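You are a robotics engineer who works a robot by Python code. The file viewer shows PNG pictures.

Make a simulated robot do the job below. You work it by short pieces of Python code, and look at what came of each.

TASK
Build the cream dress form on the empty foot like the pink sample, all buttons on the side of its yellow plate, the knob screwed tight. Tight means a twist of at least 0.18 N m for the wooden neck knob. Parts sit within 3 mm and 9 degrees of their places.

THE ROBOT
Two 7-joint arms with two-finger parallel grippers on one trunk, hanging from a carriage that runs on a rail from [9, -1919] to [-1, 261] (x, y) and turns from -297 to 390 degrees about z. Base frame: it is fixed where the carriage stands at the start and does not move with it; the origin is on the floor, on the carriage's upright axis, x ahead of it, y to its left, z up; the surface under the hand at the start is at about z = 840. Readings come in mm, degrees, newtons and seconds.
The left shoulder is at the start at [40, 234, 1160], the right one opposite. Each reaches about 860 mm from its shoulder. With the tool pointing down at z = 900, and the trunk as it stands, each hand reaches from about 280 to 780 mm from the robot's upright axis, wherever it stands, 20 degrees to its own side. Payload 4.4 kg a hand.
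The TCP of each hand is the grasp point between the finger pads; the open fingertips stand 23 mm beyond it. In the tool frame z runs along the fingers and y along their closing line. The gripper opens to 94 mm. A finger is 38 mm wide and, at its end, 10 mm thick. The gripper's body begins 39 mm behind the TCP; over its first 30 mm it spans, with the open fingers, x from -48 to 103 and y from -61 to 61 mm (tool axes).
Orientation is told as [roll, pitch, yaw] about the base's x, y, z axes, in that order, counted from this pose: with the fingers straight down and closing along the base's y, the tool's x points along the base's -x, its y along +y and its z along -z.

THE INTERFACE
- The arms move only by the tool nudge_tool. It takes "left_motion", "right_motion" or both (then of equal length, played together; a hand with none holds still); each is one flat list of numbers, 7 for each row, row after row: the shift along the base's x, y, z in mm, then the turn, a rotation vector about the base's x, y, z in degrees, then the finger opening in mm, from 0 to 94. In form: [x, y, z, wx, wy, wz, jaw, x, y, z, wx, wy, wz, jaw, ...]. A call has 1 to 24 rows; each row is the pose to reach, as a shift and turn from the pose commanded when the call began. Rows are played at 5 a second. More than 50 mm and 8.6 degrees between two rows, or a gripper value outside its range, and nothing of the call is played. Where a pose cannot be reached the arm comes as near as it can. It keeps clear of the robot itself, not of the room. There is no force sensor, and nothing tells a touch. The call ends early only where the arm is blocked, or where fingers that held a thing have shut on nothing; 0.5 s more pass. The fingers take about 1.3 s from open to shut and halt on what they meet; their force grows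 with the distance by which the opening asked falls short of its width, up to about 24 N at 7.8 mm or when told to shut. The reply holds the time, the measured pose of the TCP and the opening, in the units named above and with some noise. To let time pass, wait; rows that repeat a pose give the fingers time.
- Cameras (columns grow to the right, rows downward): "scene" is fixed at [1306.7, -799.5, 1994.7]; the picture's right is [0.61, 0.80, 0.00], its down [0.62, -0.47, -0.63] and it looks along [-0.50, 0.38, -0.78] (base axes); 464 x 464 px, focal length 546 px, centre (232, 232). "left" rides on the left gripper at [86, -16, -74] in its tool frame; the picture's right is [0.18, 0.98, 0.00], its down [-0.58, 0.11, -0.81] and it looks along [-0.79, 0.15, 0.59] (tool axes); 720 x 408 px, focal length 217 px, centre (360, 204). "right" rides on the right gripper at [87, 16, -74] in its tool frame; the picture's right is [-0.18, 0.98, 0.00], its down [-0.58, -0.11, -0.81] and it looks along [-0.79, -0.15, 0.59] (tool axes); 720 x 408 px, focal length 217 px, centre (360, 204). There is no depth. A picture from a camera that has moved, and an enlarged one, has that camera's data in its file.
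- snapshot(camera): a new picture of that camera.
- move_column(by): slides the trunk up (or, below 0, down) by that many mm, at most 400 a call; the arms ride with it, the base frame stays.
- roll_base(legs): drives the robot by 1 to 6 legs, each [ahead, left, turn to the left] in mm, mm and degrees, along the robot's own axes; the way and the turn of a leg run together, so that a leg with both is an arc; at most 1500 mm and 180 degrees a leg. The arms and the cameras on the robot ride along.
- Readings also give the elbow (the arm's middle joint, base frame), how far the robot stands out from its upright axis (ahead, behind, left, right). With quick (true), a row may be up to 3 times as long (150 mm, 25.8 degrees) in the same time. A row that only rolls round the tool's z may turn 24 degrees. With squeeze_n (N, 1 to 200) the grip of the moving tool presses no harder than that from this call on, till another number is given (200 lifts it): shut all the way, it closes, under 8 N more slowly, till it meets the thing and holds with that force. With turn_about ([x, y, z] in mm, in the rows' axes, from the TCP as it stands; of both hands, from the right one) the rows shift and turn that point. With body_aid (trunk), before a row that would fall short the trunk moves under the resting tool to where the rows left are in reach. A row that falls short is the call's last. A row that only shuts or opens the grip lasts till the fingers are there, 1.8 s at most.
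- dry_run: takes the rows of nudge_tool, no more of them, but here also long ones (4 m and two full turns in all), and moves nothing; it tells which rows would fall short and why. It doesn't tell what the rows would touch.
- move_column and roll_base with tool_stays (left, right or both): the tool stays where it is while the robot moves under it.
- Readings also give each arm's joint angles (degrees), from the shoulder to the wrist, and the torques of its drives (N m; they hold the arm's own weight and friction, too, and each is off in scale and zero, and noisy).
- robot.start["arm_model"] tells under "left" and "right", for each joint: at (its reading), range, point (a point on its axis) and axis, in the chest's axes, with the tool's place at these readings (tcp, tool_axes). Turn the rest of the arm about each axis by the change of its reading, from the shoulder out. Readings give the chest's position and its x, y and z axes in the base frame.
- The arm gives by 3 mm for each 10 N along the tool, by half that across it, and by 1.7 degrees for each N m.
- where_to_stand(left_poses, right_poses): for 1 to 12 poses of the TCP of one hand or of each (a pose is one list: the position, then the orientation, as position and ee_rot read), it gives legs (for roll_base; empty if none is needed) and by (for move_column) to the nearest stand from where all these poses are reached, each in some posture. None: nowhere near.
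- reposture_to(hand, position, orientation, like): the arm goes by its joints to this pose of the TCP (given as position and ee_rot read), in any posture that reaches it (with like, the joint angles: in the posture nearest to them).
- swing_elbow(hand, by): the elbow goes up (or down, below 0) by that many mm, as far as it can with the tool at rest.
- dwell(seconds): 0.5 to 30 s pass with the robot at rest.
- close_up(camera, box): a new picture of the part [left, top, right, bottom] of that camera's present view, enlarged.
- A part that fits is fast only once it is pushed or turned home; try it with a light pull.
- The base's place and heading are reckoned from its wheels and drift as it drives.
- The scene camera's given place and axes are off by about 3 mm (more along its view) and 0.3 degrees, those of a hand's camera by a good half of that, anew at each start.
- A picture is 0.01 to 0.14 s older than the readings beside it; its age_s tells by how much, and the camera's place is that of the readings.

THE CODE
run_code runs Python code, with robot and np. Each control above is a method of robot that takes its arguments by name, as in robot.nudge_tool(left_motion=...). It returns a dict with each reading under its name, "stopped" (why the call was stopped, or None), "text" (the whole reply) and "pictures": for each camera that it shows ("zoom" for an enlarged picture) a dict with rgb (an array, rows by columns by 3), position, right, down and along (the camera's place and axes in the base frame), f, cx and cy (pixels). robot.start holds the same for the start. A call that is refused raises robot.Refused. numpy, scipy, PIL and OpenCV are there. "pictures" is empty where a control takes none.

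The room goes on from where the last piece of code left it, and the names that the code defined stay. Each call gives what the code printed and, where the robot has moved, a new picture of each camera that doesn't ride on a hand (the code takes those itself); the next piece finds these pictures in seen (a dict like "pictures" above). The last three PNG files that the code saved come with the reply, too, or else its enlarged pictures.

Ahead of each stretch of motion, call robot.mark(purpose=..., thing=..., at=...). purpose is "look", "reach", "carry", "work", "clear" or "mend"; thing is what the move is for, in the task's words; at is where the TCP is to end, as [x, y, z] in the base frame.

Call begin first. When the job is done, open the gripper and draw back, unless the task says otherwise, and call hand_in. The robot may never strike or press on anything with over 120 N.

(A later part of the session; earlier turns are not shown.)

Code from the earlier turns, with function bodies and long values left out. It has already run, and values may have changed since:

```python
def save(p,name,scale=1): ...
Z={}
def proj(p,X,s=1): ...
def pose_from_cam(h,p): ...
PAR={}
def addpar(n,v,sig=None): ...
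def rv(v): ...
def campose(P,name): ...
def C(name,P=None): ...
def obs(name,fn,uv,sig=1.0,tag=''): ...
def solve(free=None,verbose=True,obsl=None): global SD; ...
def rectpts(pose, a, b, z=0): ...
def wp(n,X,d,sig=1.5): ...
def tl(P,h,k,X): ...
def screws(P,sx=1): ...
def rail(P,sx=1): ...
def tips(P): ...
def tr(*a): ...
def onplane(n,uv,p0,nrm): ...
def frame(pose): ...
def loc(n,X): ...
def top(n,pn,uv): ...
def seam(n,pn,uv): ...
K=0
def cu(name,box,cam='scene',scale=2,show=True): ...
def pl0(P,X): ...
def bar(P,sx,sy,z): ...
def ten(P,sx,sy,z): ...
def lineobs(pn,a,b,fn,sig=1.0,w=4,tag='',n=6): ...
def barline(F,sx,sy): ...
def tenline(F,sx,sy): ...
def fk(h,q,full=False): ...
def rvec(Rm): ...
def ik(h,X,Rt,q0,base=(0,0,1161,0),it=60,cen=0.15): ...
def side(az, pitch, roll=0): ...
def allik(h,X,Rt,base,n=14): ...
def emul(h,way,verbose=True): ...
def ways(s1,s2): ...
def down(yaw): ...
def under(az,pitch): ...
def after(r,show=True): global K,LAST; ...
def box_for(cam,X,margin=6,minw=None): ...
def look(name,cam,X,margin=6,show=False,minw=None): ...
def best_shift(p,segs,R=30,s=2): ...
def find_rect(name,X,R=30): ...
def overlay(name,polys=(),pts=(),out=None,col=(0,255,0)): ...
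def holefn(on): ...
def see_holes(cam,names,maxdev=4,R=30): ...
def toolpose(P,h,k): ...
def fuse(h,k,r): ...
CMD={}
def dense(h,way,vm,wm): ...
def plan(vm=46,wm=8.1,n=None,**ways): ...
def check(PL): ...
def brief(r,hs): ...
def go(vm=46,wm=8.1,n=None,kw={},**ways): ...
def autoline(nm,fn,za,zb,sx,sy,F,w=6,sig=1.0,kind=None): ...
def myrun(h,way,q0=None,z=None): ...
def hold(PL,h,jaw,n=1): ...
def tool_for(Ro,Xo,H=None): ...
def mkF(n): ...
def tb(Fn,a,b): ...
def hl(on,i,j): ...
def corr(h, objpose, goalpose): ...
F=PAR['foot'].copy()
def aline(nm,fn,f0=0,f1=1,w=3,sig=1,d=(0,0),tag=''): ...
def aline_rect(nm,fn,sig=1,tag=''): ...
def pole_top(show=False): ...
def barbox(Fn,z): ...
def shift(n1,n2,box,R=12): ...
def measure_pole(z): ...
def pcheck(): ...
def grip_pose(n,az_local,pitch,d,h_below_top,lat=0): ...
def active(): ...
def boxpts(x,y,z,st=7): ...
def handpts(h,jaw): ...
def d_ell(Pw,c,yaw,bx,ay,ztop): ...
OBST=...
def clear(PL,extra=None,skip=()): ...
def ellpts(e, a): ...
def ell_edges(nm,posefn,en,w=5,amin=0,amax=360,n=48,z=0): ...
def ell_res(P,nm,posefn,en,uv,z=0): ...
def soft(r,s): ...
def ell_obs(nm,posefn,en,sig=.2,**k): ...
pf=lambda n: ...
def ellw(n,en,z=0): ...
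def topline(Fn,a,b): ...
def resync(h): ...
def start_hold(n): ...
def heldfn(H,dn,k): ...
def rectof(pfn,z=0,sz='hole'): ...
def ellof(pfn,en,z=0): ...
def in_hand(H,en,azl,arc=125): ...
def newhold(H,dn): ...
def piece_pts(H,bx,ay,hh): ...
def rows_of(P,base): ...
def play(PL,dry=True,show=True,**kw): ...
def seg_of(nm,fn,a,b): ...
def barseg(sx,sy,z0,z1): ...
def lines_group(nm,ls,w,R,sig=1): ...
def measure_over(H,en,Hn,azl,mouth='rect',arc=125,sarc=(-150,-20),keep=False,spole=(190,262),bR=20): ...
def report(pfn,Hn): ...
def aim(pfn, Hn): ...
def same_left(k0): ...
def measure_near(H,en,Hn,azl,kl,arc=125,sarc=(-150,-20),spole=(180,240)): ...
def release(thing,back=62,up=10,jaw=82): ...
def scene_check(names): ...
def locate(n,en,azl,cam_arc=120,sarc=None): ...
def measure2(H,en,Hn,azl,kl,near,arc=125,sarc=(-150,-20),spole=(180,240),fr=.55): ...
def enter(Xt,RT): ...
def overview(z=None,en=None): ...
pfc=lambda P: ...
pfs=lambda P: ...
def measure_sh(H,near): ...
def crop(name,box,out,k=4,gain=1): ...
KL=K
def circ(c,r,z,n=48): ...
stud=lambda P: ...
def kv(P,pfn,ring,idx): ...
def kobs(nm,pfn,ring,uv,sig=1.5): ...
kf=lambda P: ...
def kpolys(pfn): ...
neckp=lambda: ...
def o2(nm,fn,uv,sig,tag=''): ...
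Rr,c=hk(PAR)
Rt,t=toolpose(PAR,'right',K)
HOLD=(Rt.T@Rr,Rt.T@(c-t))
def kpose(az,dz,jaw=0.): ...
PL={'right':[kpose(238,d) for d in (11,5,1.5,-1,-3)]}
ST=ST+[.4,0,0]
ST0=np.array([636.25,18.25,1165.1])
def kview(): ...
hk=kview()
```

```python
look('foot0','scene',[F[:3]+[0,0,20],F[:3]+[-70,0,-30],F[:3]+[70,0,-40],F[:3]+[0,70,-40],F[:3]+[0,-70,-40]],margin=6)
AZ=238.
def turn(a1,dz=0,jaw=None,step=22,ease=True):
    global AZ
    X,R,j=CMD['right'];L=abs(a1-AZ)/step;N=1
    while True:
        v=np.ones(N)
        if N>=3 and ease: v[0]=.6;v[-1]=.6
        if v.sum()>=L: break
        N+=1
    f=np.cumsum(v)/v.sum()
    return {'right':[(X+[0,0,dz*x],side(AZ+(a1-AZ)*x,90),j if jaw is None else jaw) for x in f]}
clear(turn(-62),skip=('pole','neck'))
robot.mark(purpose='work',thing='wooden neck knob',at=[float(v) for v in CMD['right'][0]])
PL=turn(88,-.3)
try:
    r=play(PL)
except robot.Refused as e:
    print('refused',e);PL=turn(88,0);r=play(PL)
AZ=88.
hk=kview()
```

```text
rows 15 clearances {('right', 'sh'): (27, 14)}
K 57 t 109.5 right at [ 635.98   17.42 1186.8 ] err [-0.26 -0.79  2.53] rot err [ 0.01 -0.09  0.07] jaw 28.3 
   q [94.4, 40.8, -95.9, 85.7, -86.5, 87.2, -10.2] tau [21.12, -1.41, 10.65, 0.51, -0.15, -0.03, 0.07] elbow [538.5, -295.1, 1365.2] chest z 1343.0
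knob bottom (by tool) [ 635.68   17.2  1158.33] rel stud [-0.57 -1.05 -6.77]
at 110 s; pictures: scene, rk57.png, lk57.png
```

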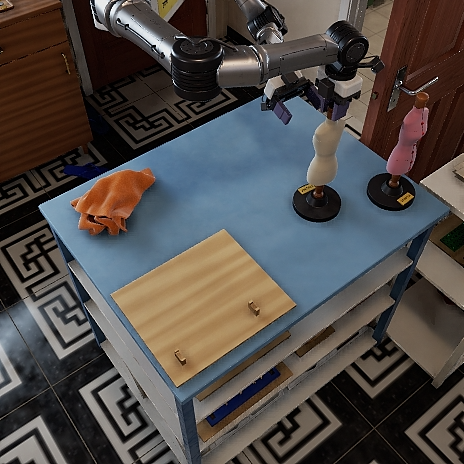

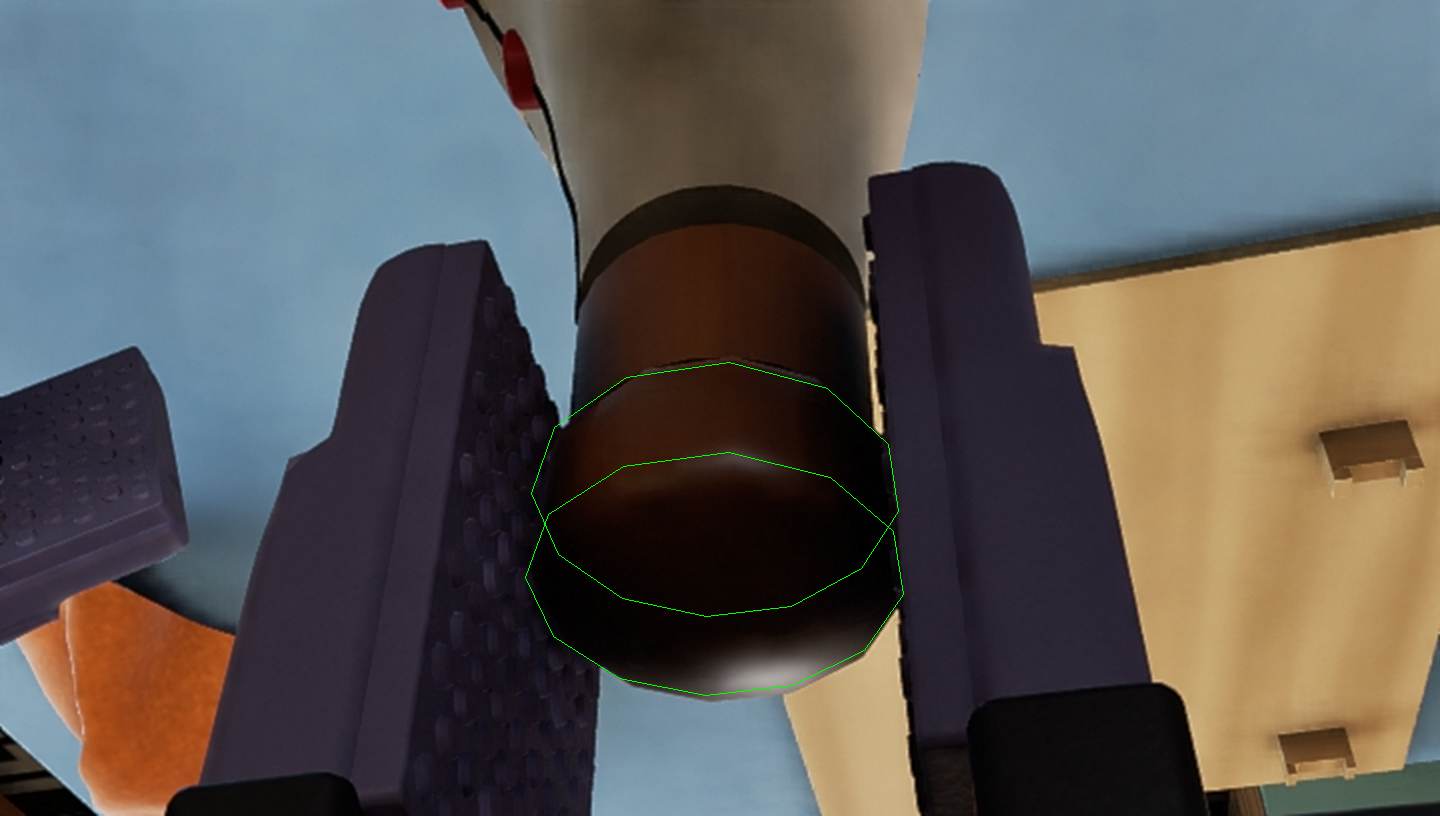

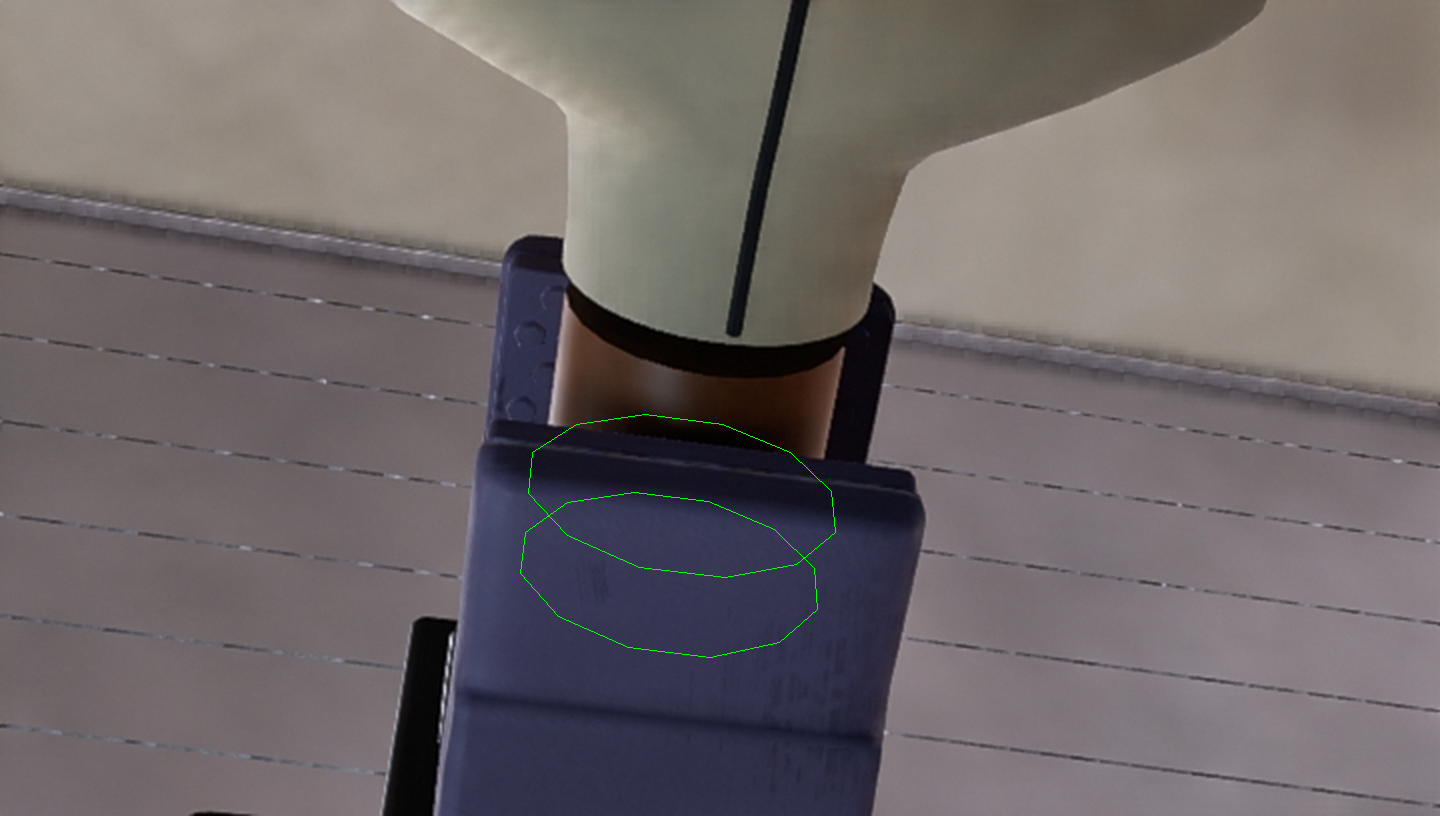

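```python
def gap(nm,cols=(680,700,780,800)):
    a=np.asarray(Z[nm]['rgb']).astype(float);out=[]
    for c in cols:
        p=a[140:215,c//2-2:c//2+3,0].mean(1);i=p[:60].argmin();lo=np.sort(p[:60])[:3].mean()
        j=i
        hi1=p[:10].mean();
        while p[j]<(hi1+lo)/2:j-=1
        e1=j+(p[j]-(hi1+lo)/2)/(p[j]-p[j+1])
        g=np.diff(p);k=i+g[i:i+24].argmax();hi2=p[k+2:k+5].mean();j=i
        while p[j]<(hi2+lo)/2:j+=1
        e2=j-(p[j]-(hi2+lo)/2)/(p[j]-p[j-1]);out.append(2*(e2-e1))
    return np.round(out,1)
PL=turn(-62,-.3);r=play(PL);AZ=-62.
hk=kview()
for k in (55,56,57,58):
    try: print(k,gap(f'lk{k}'))
    except Exception as e: print(k,e)
q=proj(C('lk56'),np.array([ST0+[-13,0,-9.7],ST0+[-13,0,-6.7]]),2);print('px/mm',np.diff(q,axis=0)/3)
```

```text
K 58 t 111.5 right at [ 635.87   18.37 1185.13] err [-0.37  0.16  1.16] rot err [ 0.09 -0.05  0.16] jaw 28.3 
   q [97.4, 40.5, -100.6, 85.8, -84.0, 84.6, 139.4] tau [22.56, -1.46, 11.56, -0.4, -0.09, -0.12, 0.05] elbow [534.8, -293.9, 1375.3] chest z 1341.3
knob bottom (by tool) [ 636.07   18.79 1156.66] rel stud [-0.18  0.54 -8.44]
55 [38.4 38.  36.  34. ]
56 [38.4 37.5 34.5 33.3]
57 [33.5 33.6 30.4 27.9]
58 [29.5 29.  27.5 25.5]
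px/mm [[-1.65 10.15]]
at 112 s; pictures: scene, rk58.png, lk58.png
```

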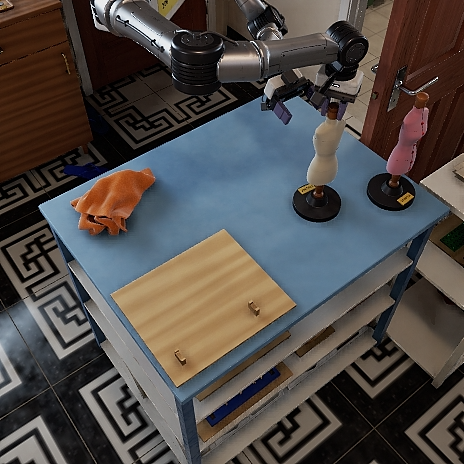

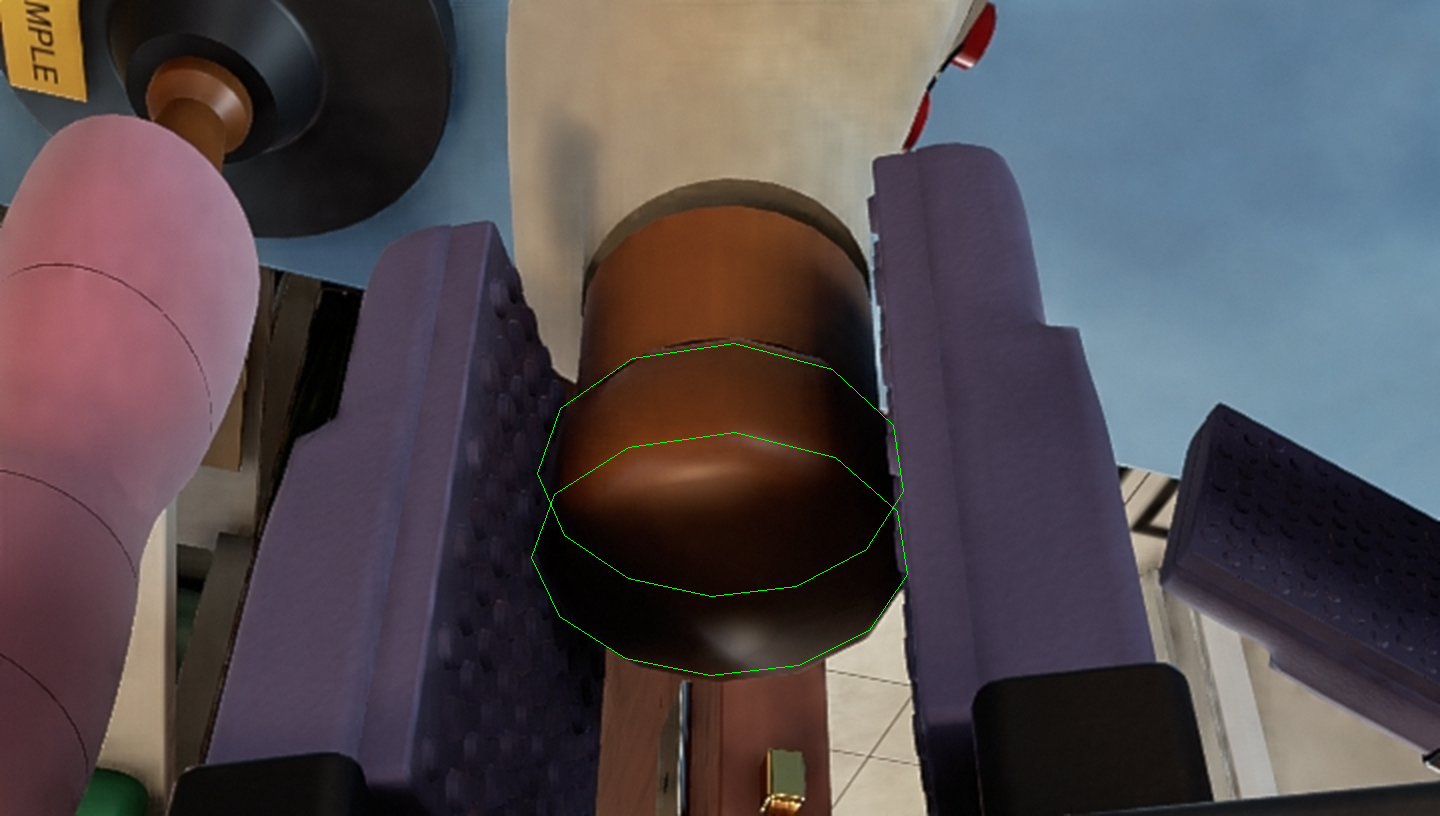

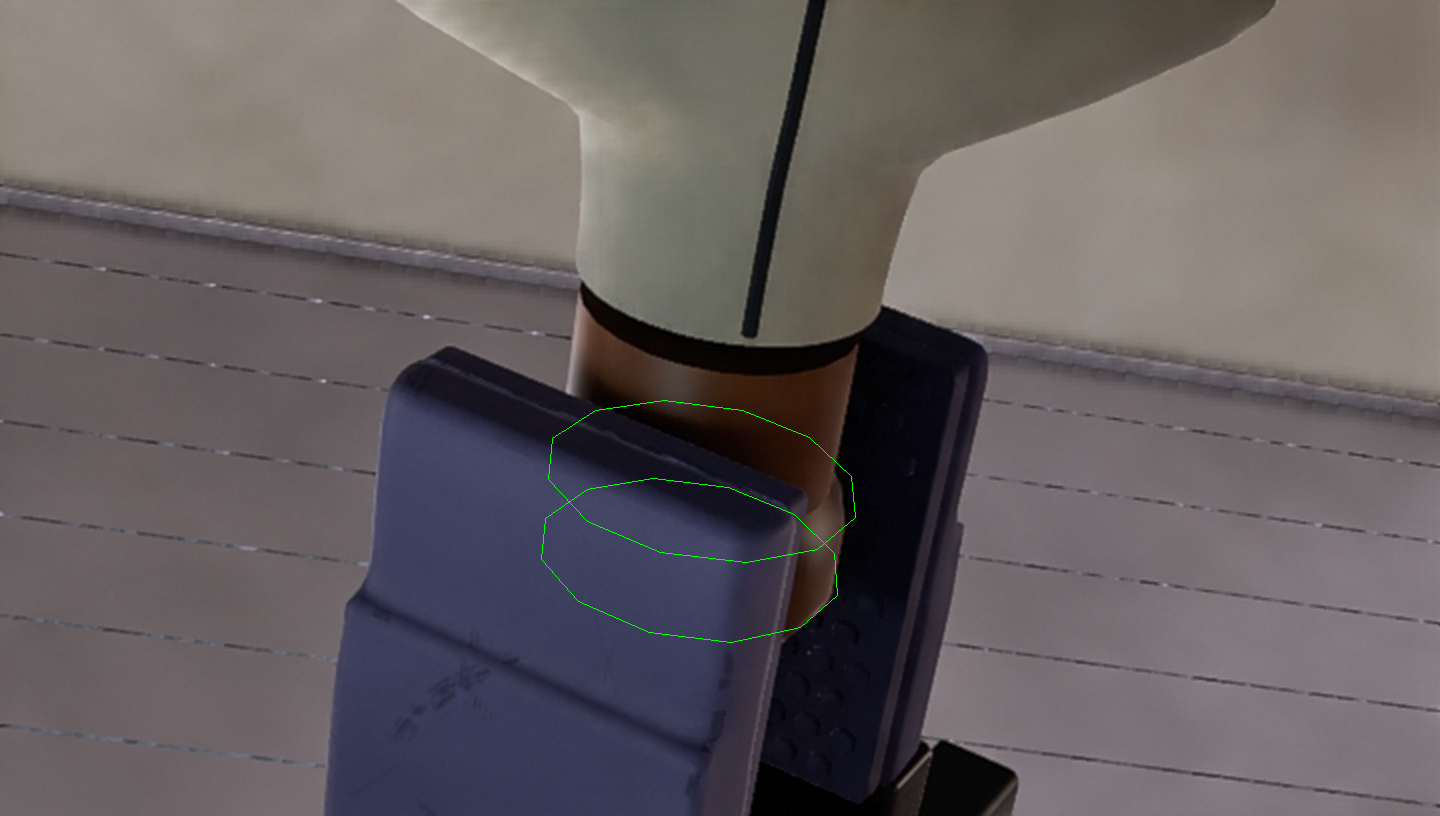

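```python
def regrip(a1=238.,dz=1.0):
    global AZ
    X,R,j=CMD['right'];P=[(X,R,42.)]+turn(a1,dz,jaw=42.,step=23.5)['right'];PL=hold({'right':P},'right',0.)
    r=play(PL);AZ=a1;return r
def stroke(a1,extra=.3,step=22):
    global AZ
    r=play(turn(a1,-(abs(a1-AZ)/360+extra),step=step));AZ=a1;return r
regrip(238.,2.0);stroke(-62.)
hk=kview();print(gap(f'lk{K}'))
g=gap(f'lk{K}').mean()
if 17<g<23 and abs(LAST['right_joint torques'][6] if 'right_joint torques' in LAST else 0)<.25:
    regrip(238.,.3);stroke(-62.);hk=kview();print(gap(f'lk{K}'))
print(LAST.keys())
```

```text
K 59 t 116.5 right at [ 635.83   18.15 1185.21] err [-0.41 -0.07 -0.77] rot err [ 0.08  0.13 -0.05] jaw 28.3 
   q [93.1, 40.9, -93.8, 85.8, -87.4, 88.4, -160.1] tau [24.97, -1.42, 12.86, 0.36, 0.07, 0.08, 0.03] elbow [537.5, -293.5, 1356.3] chest z 1341.4
K 60 t 119.9 right at [ 636.1    18.24 1185.03] err [-0.13  0.03  0.18] rot err [ 0.06  0.02 -0.  ] jaw 28.3 
   q [97.9, 40.4, -101.3, 85.7, -83.5, 84.2, 139.5] tau [22.67, -1.52, 11.79, -0.67, 0.11, 0.0, 0.05] elbow [536.0, -292.0, 1373.2] chest z 1340.3
knob bottom (by tool) [ 636.27   18.64 1156.55] rel stud [ 0.02  0.39 -8.55]
[20.6 21.2 19.7 18.8]
K 61 t 124.4 right at [ 635.78   18.42 1185.2 ] err [-0.46  0.2   0.06] rot err [ 0.03 -0.04 -0.14] jaw 28.5 
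   q [92.8, 40.9, -93.9, 85.8, -87.7, 88.0, -159.9] tau [24.73, -1.41, 12.93, 0.18, 0.11, 0.04, 0.04] elbow [537.2, -293.3, 1357.2] chest z 1343.3
K 62 t 127.8 right at [ 635.71   18.03 1184.02] err [-0.53 -0.19  0.01] rot err [ 0.22 -0.09  0.16] jaw 28.6 
   q [96.9, 40.6, -100.0, 85.9, -84.4, 84.5, 139.6] tau [25.13, -1.69, 12.89, 0.18, 0.07, 0.08, 0.01] elbow [537.6, -291.4, 1373.5] chest z 1340.8
knob bottom (by tool) [ 635.93   18.51 1155.55] rel stud [-0.32  0.26 -9.55]
[12.2 12.  10.9 10.4]
dict_keys(['stopped', 'text', 'time', 'left_position', 'left_ee_rot', 'left_grip_width', 'left_joint angles', 'left_joint torques', 'left_elbow', 'right_position', 'right_ee_rot', 'right_grip_width', 'right_joint angles', 'right_joint torques', 'right_elbow', "right joints allow a turn about the tool's z of", 'trunk travel left (down, up)', 'robot x, y, heading', 'stands out', 'chest position', 'chest axes', 'pictures'])
at 128 s; pictures: scene, lk60.png, rk62.png, lk62.png
```

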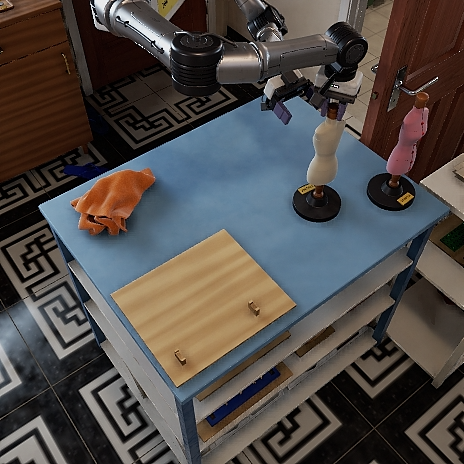

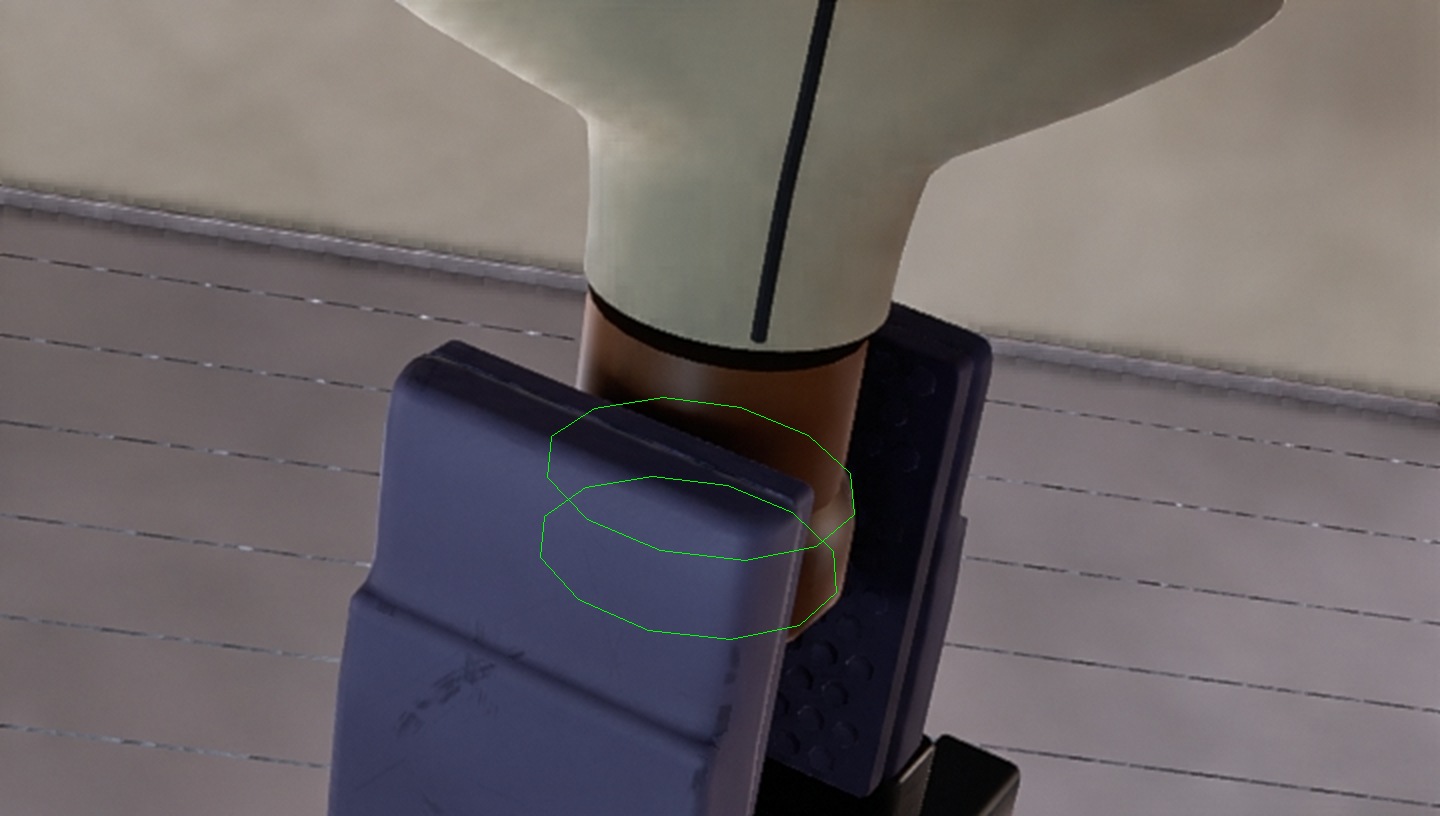

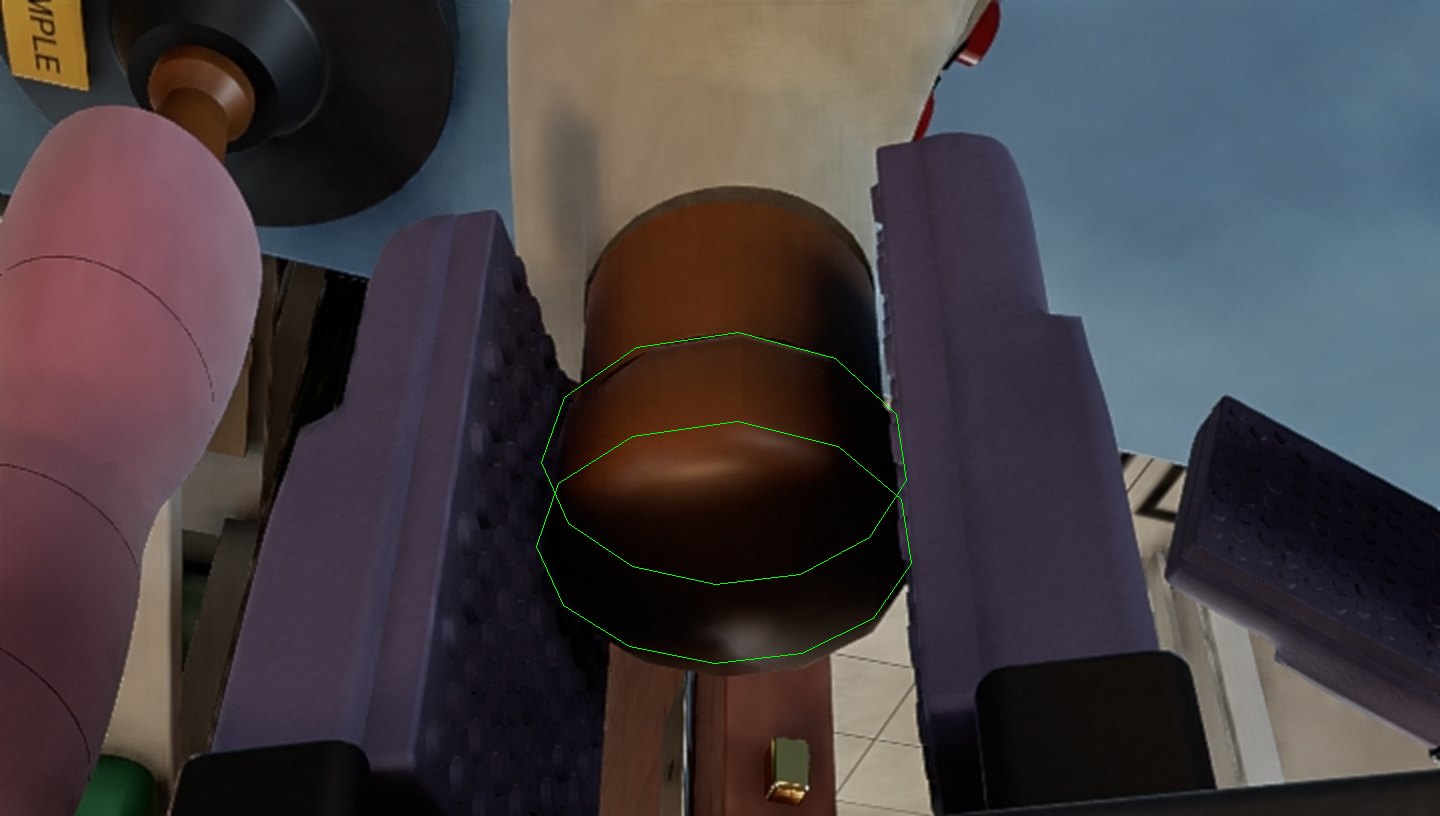

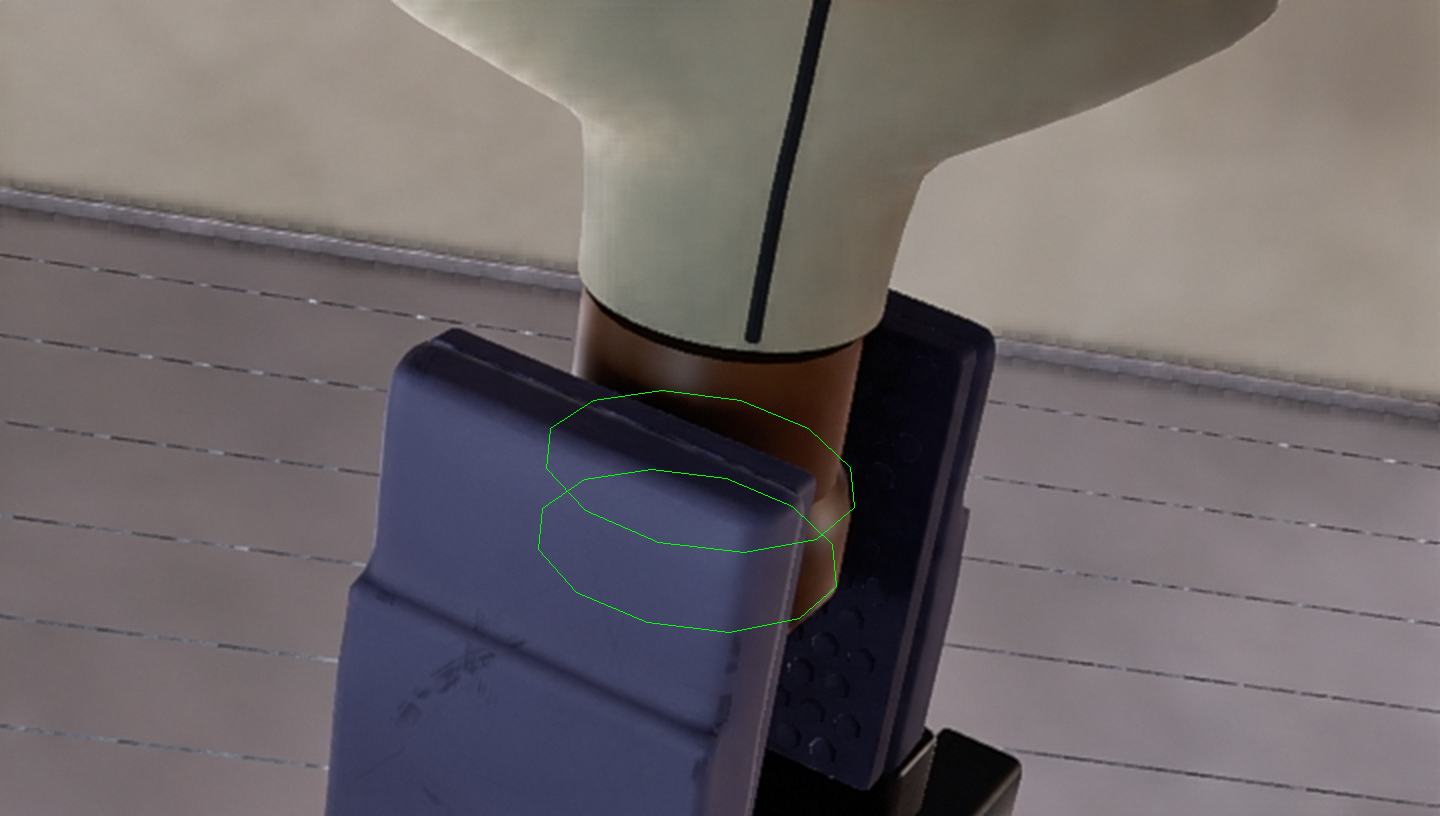

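```python
s=[robot.snapshot(camera='left') for i in range(4)]
print([x.get('right_joint torques') for x in s],[x.get('time') for x in s]);print(s[0]['text'][:600])
cu('a',[420,130,540,198],'left')
save(robot.snapshot(camera='right')['pictures']['right'],'r.png',2)
cu('c',[300,70,450,220],'scene')
print(PAR['psz'],PAR['hole'],PAR['fhole'],OBST['sample'])
```

```text
[None, None, None, None] [None, None, None, None]
taken
[  9.12  15.73  13.13  19.3  297.39  25.4   96.47 311.38] [10.82 16.81] [14.64 20.6 ] ([734, 217], 0, 36, 47, 1185)
at 128 s; pictures: a.png, r.png, c.png
```

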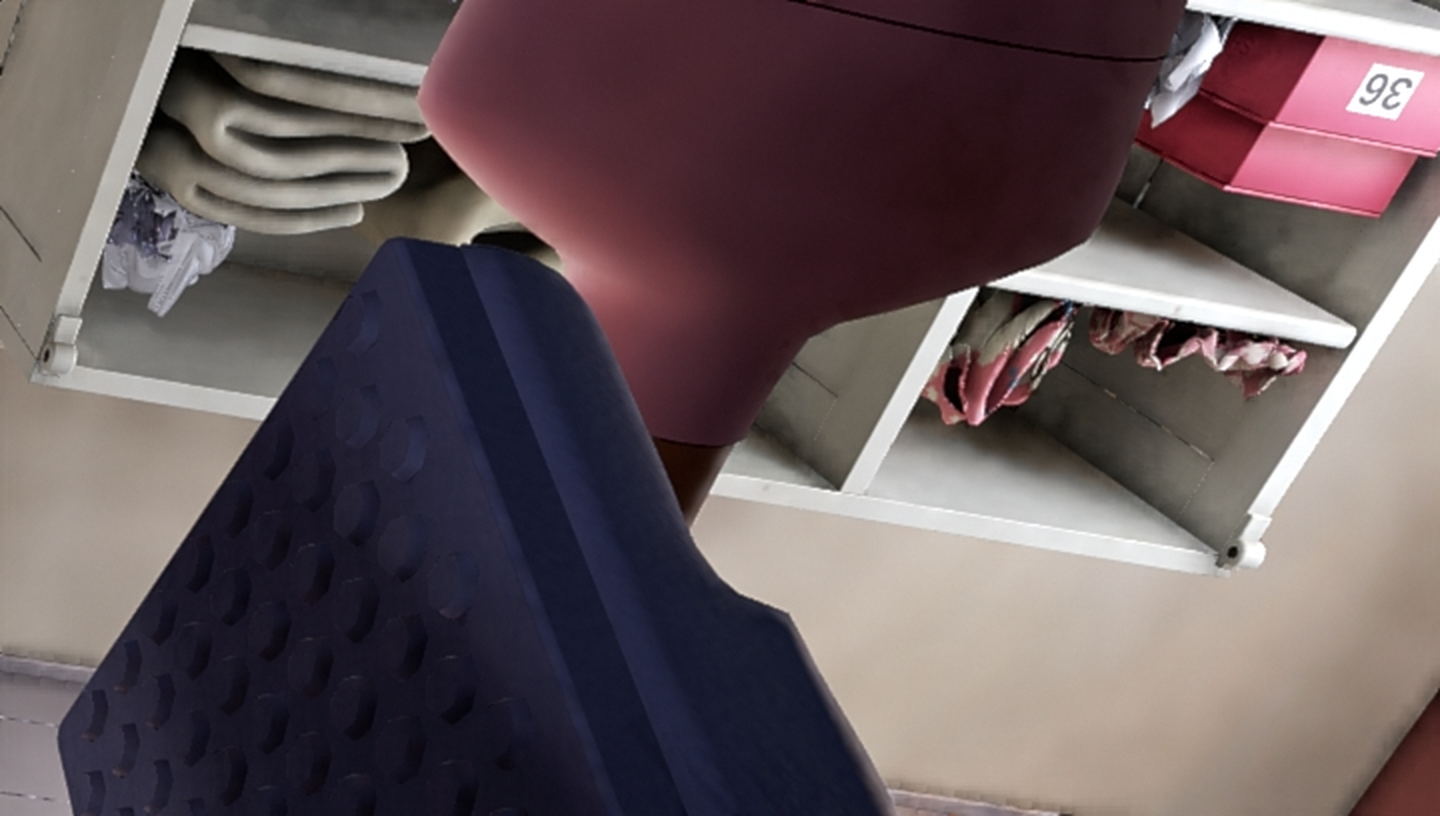

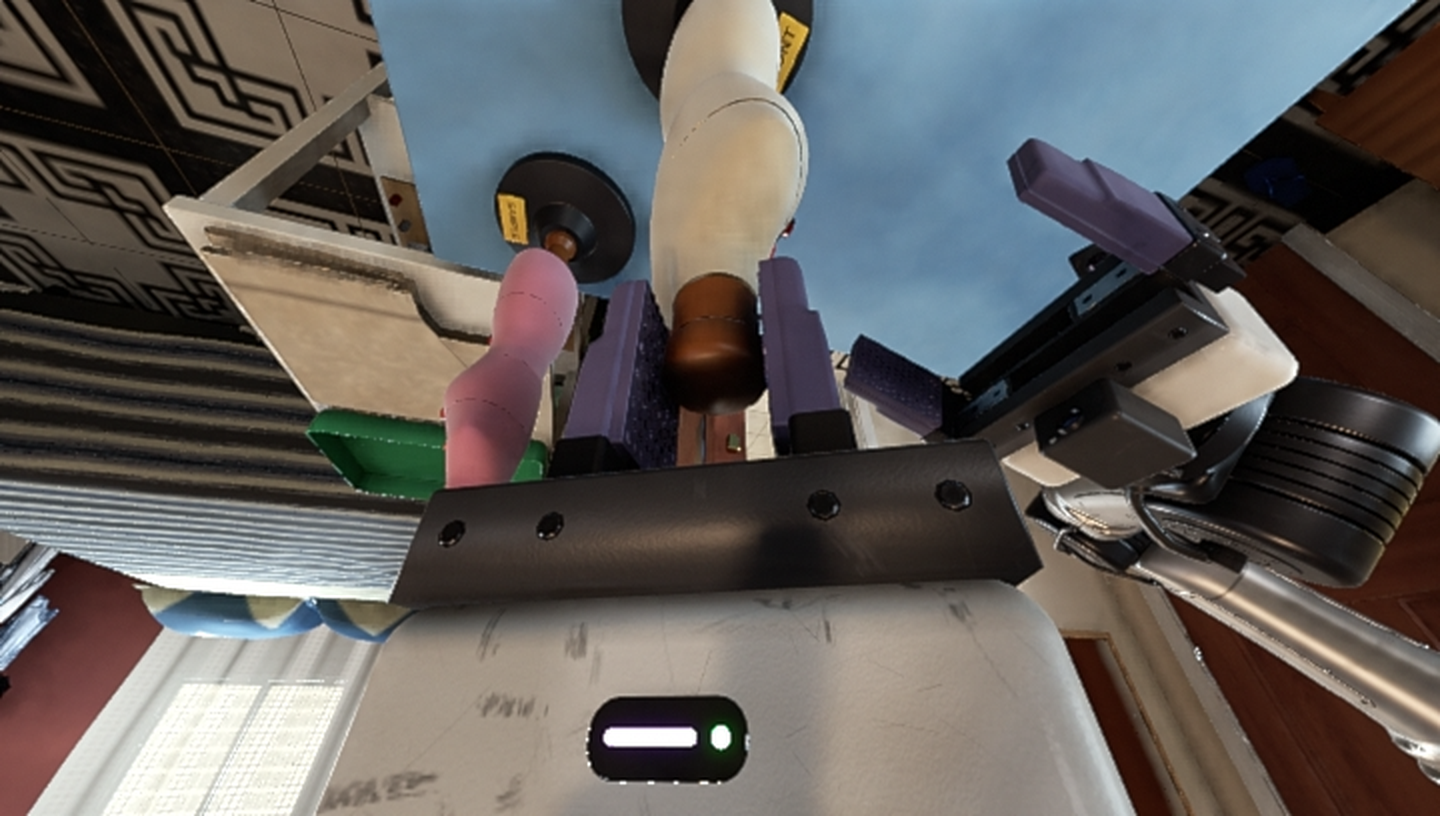

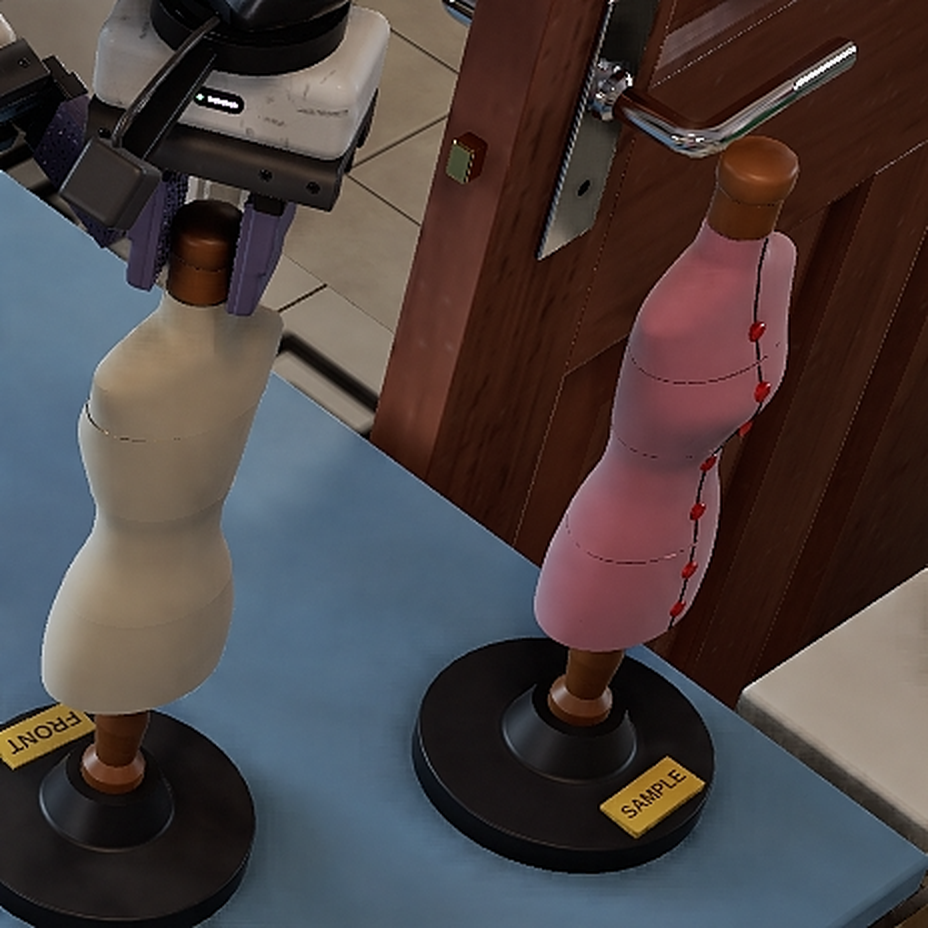

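```python
LBOX=box_for('left',np.vstack([circ(ST0,20,-22),circ(ST0,20,28)]),4,None)
cu('ref','left' and LBOX,'left',show=False)
def formrot(nm):
    a,qa=shift('ref',nm,(735,200,800,330),R=20);b,qb=shift('ref',nm,(890,120,990,230),R=20)
    return round(float((a[0]+.16*a[1]-b[0]-.16*b[1])/2.66),1),b.round(0),qa,qb
LOG=[]
def status():
    cu(f'g{K}',LBOX,'left',show=False);fr=formrot(f'g{K}')
    try: g=gap(f'g{K}').mean().round(1)
    except Exception: g=None
    tq=LAST['right_joint torques'][6];LOG.append((K,AZ,tq,fr[0],g));print('K',K,'az',AZ,'tau7',tq,'form',fr,'gap',g,'jaw',LAST['right_grip_width'],'z err',round(LAST['right_position'][2]-CMD['right'][0][2],1))
    return tq,fr[0]
X,R,j=CMD['right'];P=[(X,R,42.)]+turn(238.,0.2,jaw=42.,step=23.5)['right'];PL=hold({'right':P},'right',0.)
r=play(PL,squeeze_n=13);AZ=238.
tq,f0=status()
for i in range(10):
    r=play(turn(AZ-30,-(30/360+(.6 if i<2 else 0)),step=16),dry=False,show=False);AZ-=30
    tq,fr=status()
    if tq>.165 or abs(fr-f0)>2: break
save(Z[f'g{K}'],'g.png',2)
```

```text
K 63 t 132.8 right at [ 634.76   18.83 1183.35] err [-1.47  0.62 -0.86] rot err [ 0.04 -0.47 -0.06] jaw 28.5 
   q [92.9, 40.9, -94.1, 86.0, -88.1, 88.0, -159.7] tau [24.69, -1.05, 13.16, 0.26, 0.04, 0.11, -0.06] elbow [537.2, -291.2, 1358.9] chest z 1341.5
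K 63 az 238.0 tau7 -0.06 form (-0.1, array([-1., -3.]), 0.99, 0.99) gap 11.4 jaw 28.5 z err -0.4
K 64 az 208.0 tau7 0.0 form (0.2, array([-3., -9.]), 0.99, 0.99) gap 10.7 jaw 28.4 z err 0.3
K 65 az 178.0 tau7 0.02 form (-0.1, array([-12.,  -6.]), 0.99, 0.99) gap 9.6 jaw 28.4 z err 0.5
K 66 az 148.0 tau7 0.1 form (-0.1, array([-12.,  -8.]), 1.0, 0.99) gap 8.7 jaw 28.4 z err 1.3
K 67 az 118.0 tau7 0.05 form (0.1, array([-16.,  -8.]), 1.0, 1.0) gap 15.5 jaw 28.4 z err 1.4
code86:9: RuntimeWarning: Mean of empty slice.
  g=np.diff(p);k=i+g[i:i+24].argmax();hi2=p[k+2:k+5].mean();j=i
numpy/_core/_methods.py:144: RuntimeWarning: invalid value encountered in scalar divide
  ret = ret.dtype.type(ret / rcount)
K 68 az 88.0 tau7 0.03 form (0.3, array([-20.,  -6.]), 0.99, 0.99) gap nan jaw 28.4 z err 1.4
K 69 az 58.0 tau7 0.12 form (0.1, array([-12.,  -6.]), 0.99, 0.99) gap 22.1 jaw 28.4 z err 0.7
K 70 az 28.0 tau7 0.07 form (0.1, array([-7., -4.]), 0.99, 0.99) gap 6.1 jaw 28.4 z err 0.7
K 71 az -2.0 tau7 0.09 form (-0.1, array([-8., -0.]), 0.99, 0.99) gap 5.5 jaw 28.4 z err 0.3
K 72 az -32.0 tau7 0.08 form (0.2, array([-5., -5.]), 1.0, 0.99) gap 10.4 jaw 28.4 z err 0.2
K 73 az -62.0 tau7 0.01 form (0.5, array([-0., -3.]), 1.0, 0.99) gap 21.4 jaw 28.4 z err 0.2
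at 141 s; pictures: scene, g.png
```

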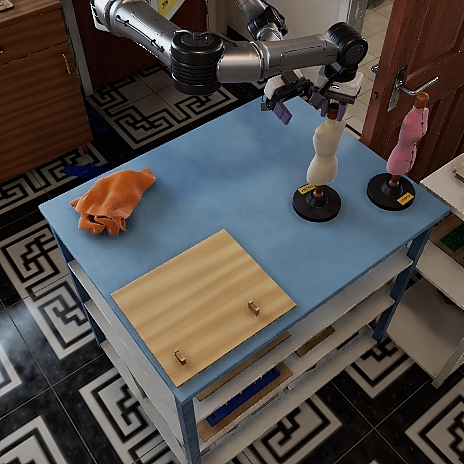

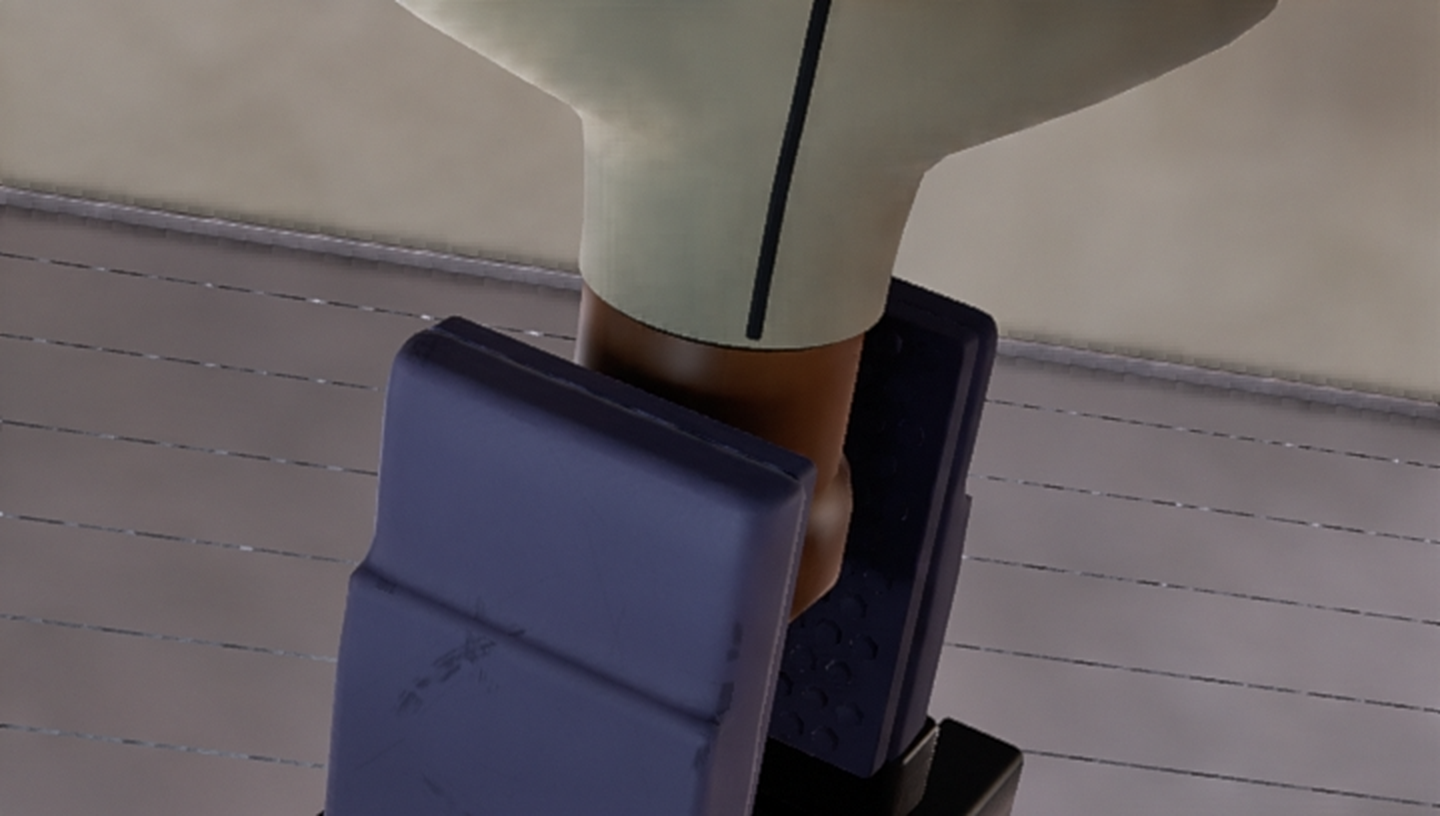

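```python
import warnings;warnings.filterwarnings('ignore')
X,R,j=CMD['right'];P=[(X,R,42.)]+turn(238.,1.2,jaw=42.,step=23.5)['right'];PL=hold({'right':P},'right',0.)
r=play(PL);AZ=238.
tq,f0=status()
for i in range(12):
    r=play(turn(AZ-24,-(24/360+(.6 if i<2 else 0)),step=13),dry=False,show=False);AZ-=24
    tq,fr=status()
    if tq>.165 or abs(fr-f0)>2: break
save(Z[f'g{K}'],'g.png',2)
look(f'foot{K}','scene',[F[:3]+[0,0,20],F[:3]+[-70,0,-30],F[:3]+[70,0,-40],F[:3]+[0,70,-40],F[:3]+[0,-70,-40]],margin=6);overlay(f'foot{K}',[rectpts(PAR['plate'],*PAR['plsz'])])
cu(f'rr{K}',[270,110,450,212],'right')
```

```text
K 74 t 146.3 right at [ 635.7    18.08 1183.68] err [-0.54 -0.14  0.3 ] rot err [ 0.12 -0.02  0.19] jaw 28.5 
   q [93.1, 40.9, -94.1, 85.7, -87.5, 88.0, -160.3] tau [24.61, -1.25, 12.92, -0.35, 0.05, -0.01, 0.0] elbow [536.0, -293.2, 1357.2] chest z 1341.8
K 74 az 238.0 tau7 0.0 form (0.5, array([-4., -4.]), 0.99, 0.99) gap 38.6 jaw 28.5 z err -0.3
K 75 az 214.0 tau7 -0.01 form (0.6, array([-3., -5.]), 0.99, 0.99) gap 24.6 jaw 28.5 z err 0.4
K 76 az 190.0 tau7 0.06 form (0.5, array([-5., -9.]), 0.99, 0.99) gap 31.8 jaw 28.5 z err 1.0
K 77 az 166.0 tau7 0.03 form (0.3, array([-12.,  -7.]), 1.0, 0.99) gap 32.5 jaw 28.5 z err 0.9
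K 78 az 142.0 tau7 0.09 form (0.1, array([-3., -6.]), 1.0, 0.99) gap 45.4 jaw 28.5 z err 1.4
K 79 az 118.0 tau7 0.12 form (-0.1, array([-10.,  -5.]), 1.0, 0.99) gap 63.1 jaw 28.5 z err 1.4
K 80 az 94.0 tau7 0.09 form (-0.3, array([-18.,  -8.]), 0.99, 0.99) gap 60.4 jaw 29.1 z err 1.0
K 81 az 70.0 tau7 0.08 form (0.0, array([-15.,  -6.]), 0.99, 0.99) gap 60.4 jaw 29.1 z err 1.0
K 82 az 46.0 tau7 0.13 form (-0.1, array([-8., -3.]), 0.99, 0.99) gap 68.9 jaw 29.1 z err 1.6
K 83 az 22.0 tau7 0.04 form (0.1, array([-9., -7.]), 0.99, 0.99) gap 62.1 jaw 29.1 z err 1.0
K 84 az -2.0 tau7 0.16 form (0.7, array([-4., -7.]), 0.99, 0.99) gap 65.1 jaw 29.1 z err 0.7
K 85 az -26.0 tau7 0.15 form (0.9, array([-10.,  -9.]), 1.0, 0.99) gap 38.1 jaw 29.2 z err 0.1
K 86 az -50.0 tau7 0.04 form (0.6, array([-5., -7.]), 1.0, 0.99) gap None jaw 29.2 z err 0.5
at 157 s; pictures: scene, g.png, foot86.png, rr86.png
```

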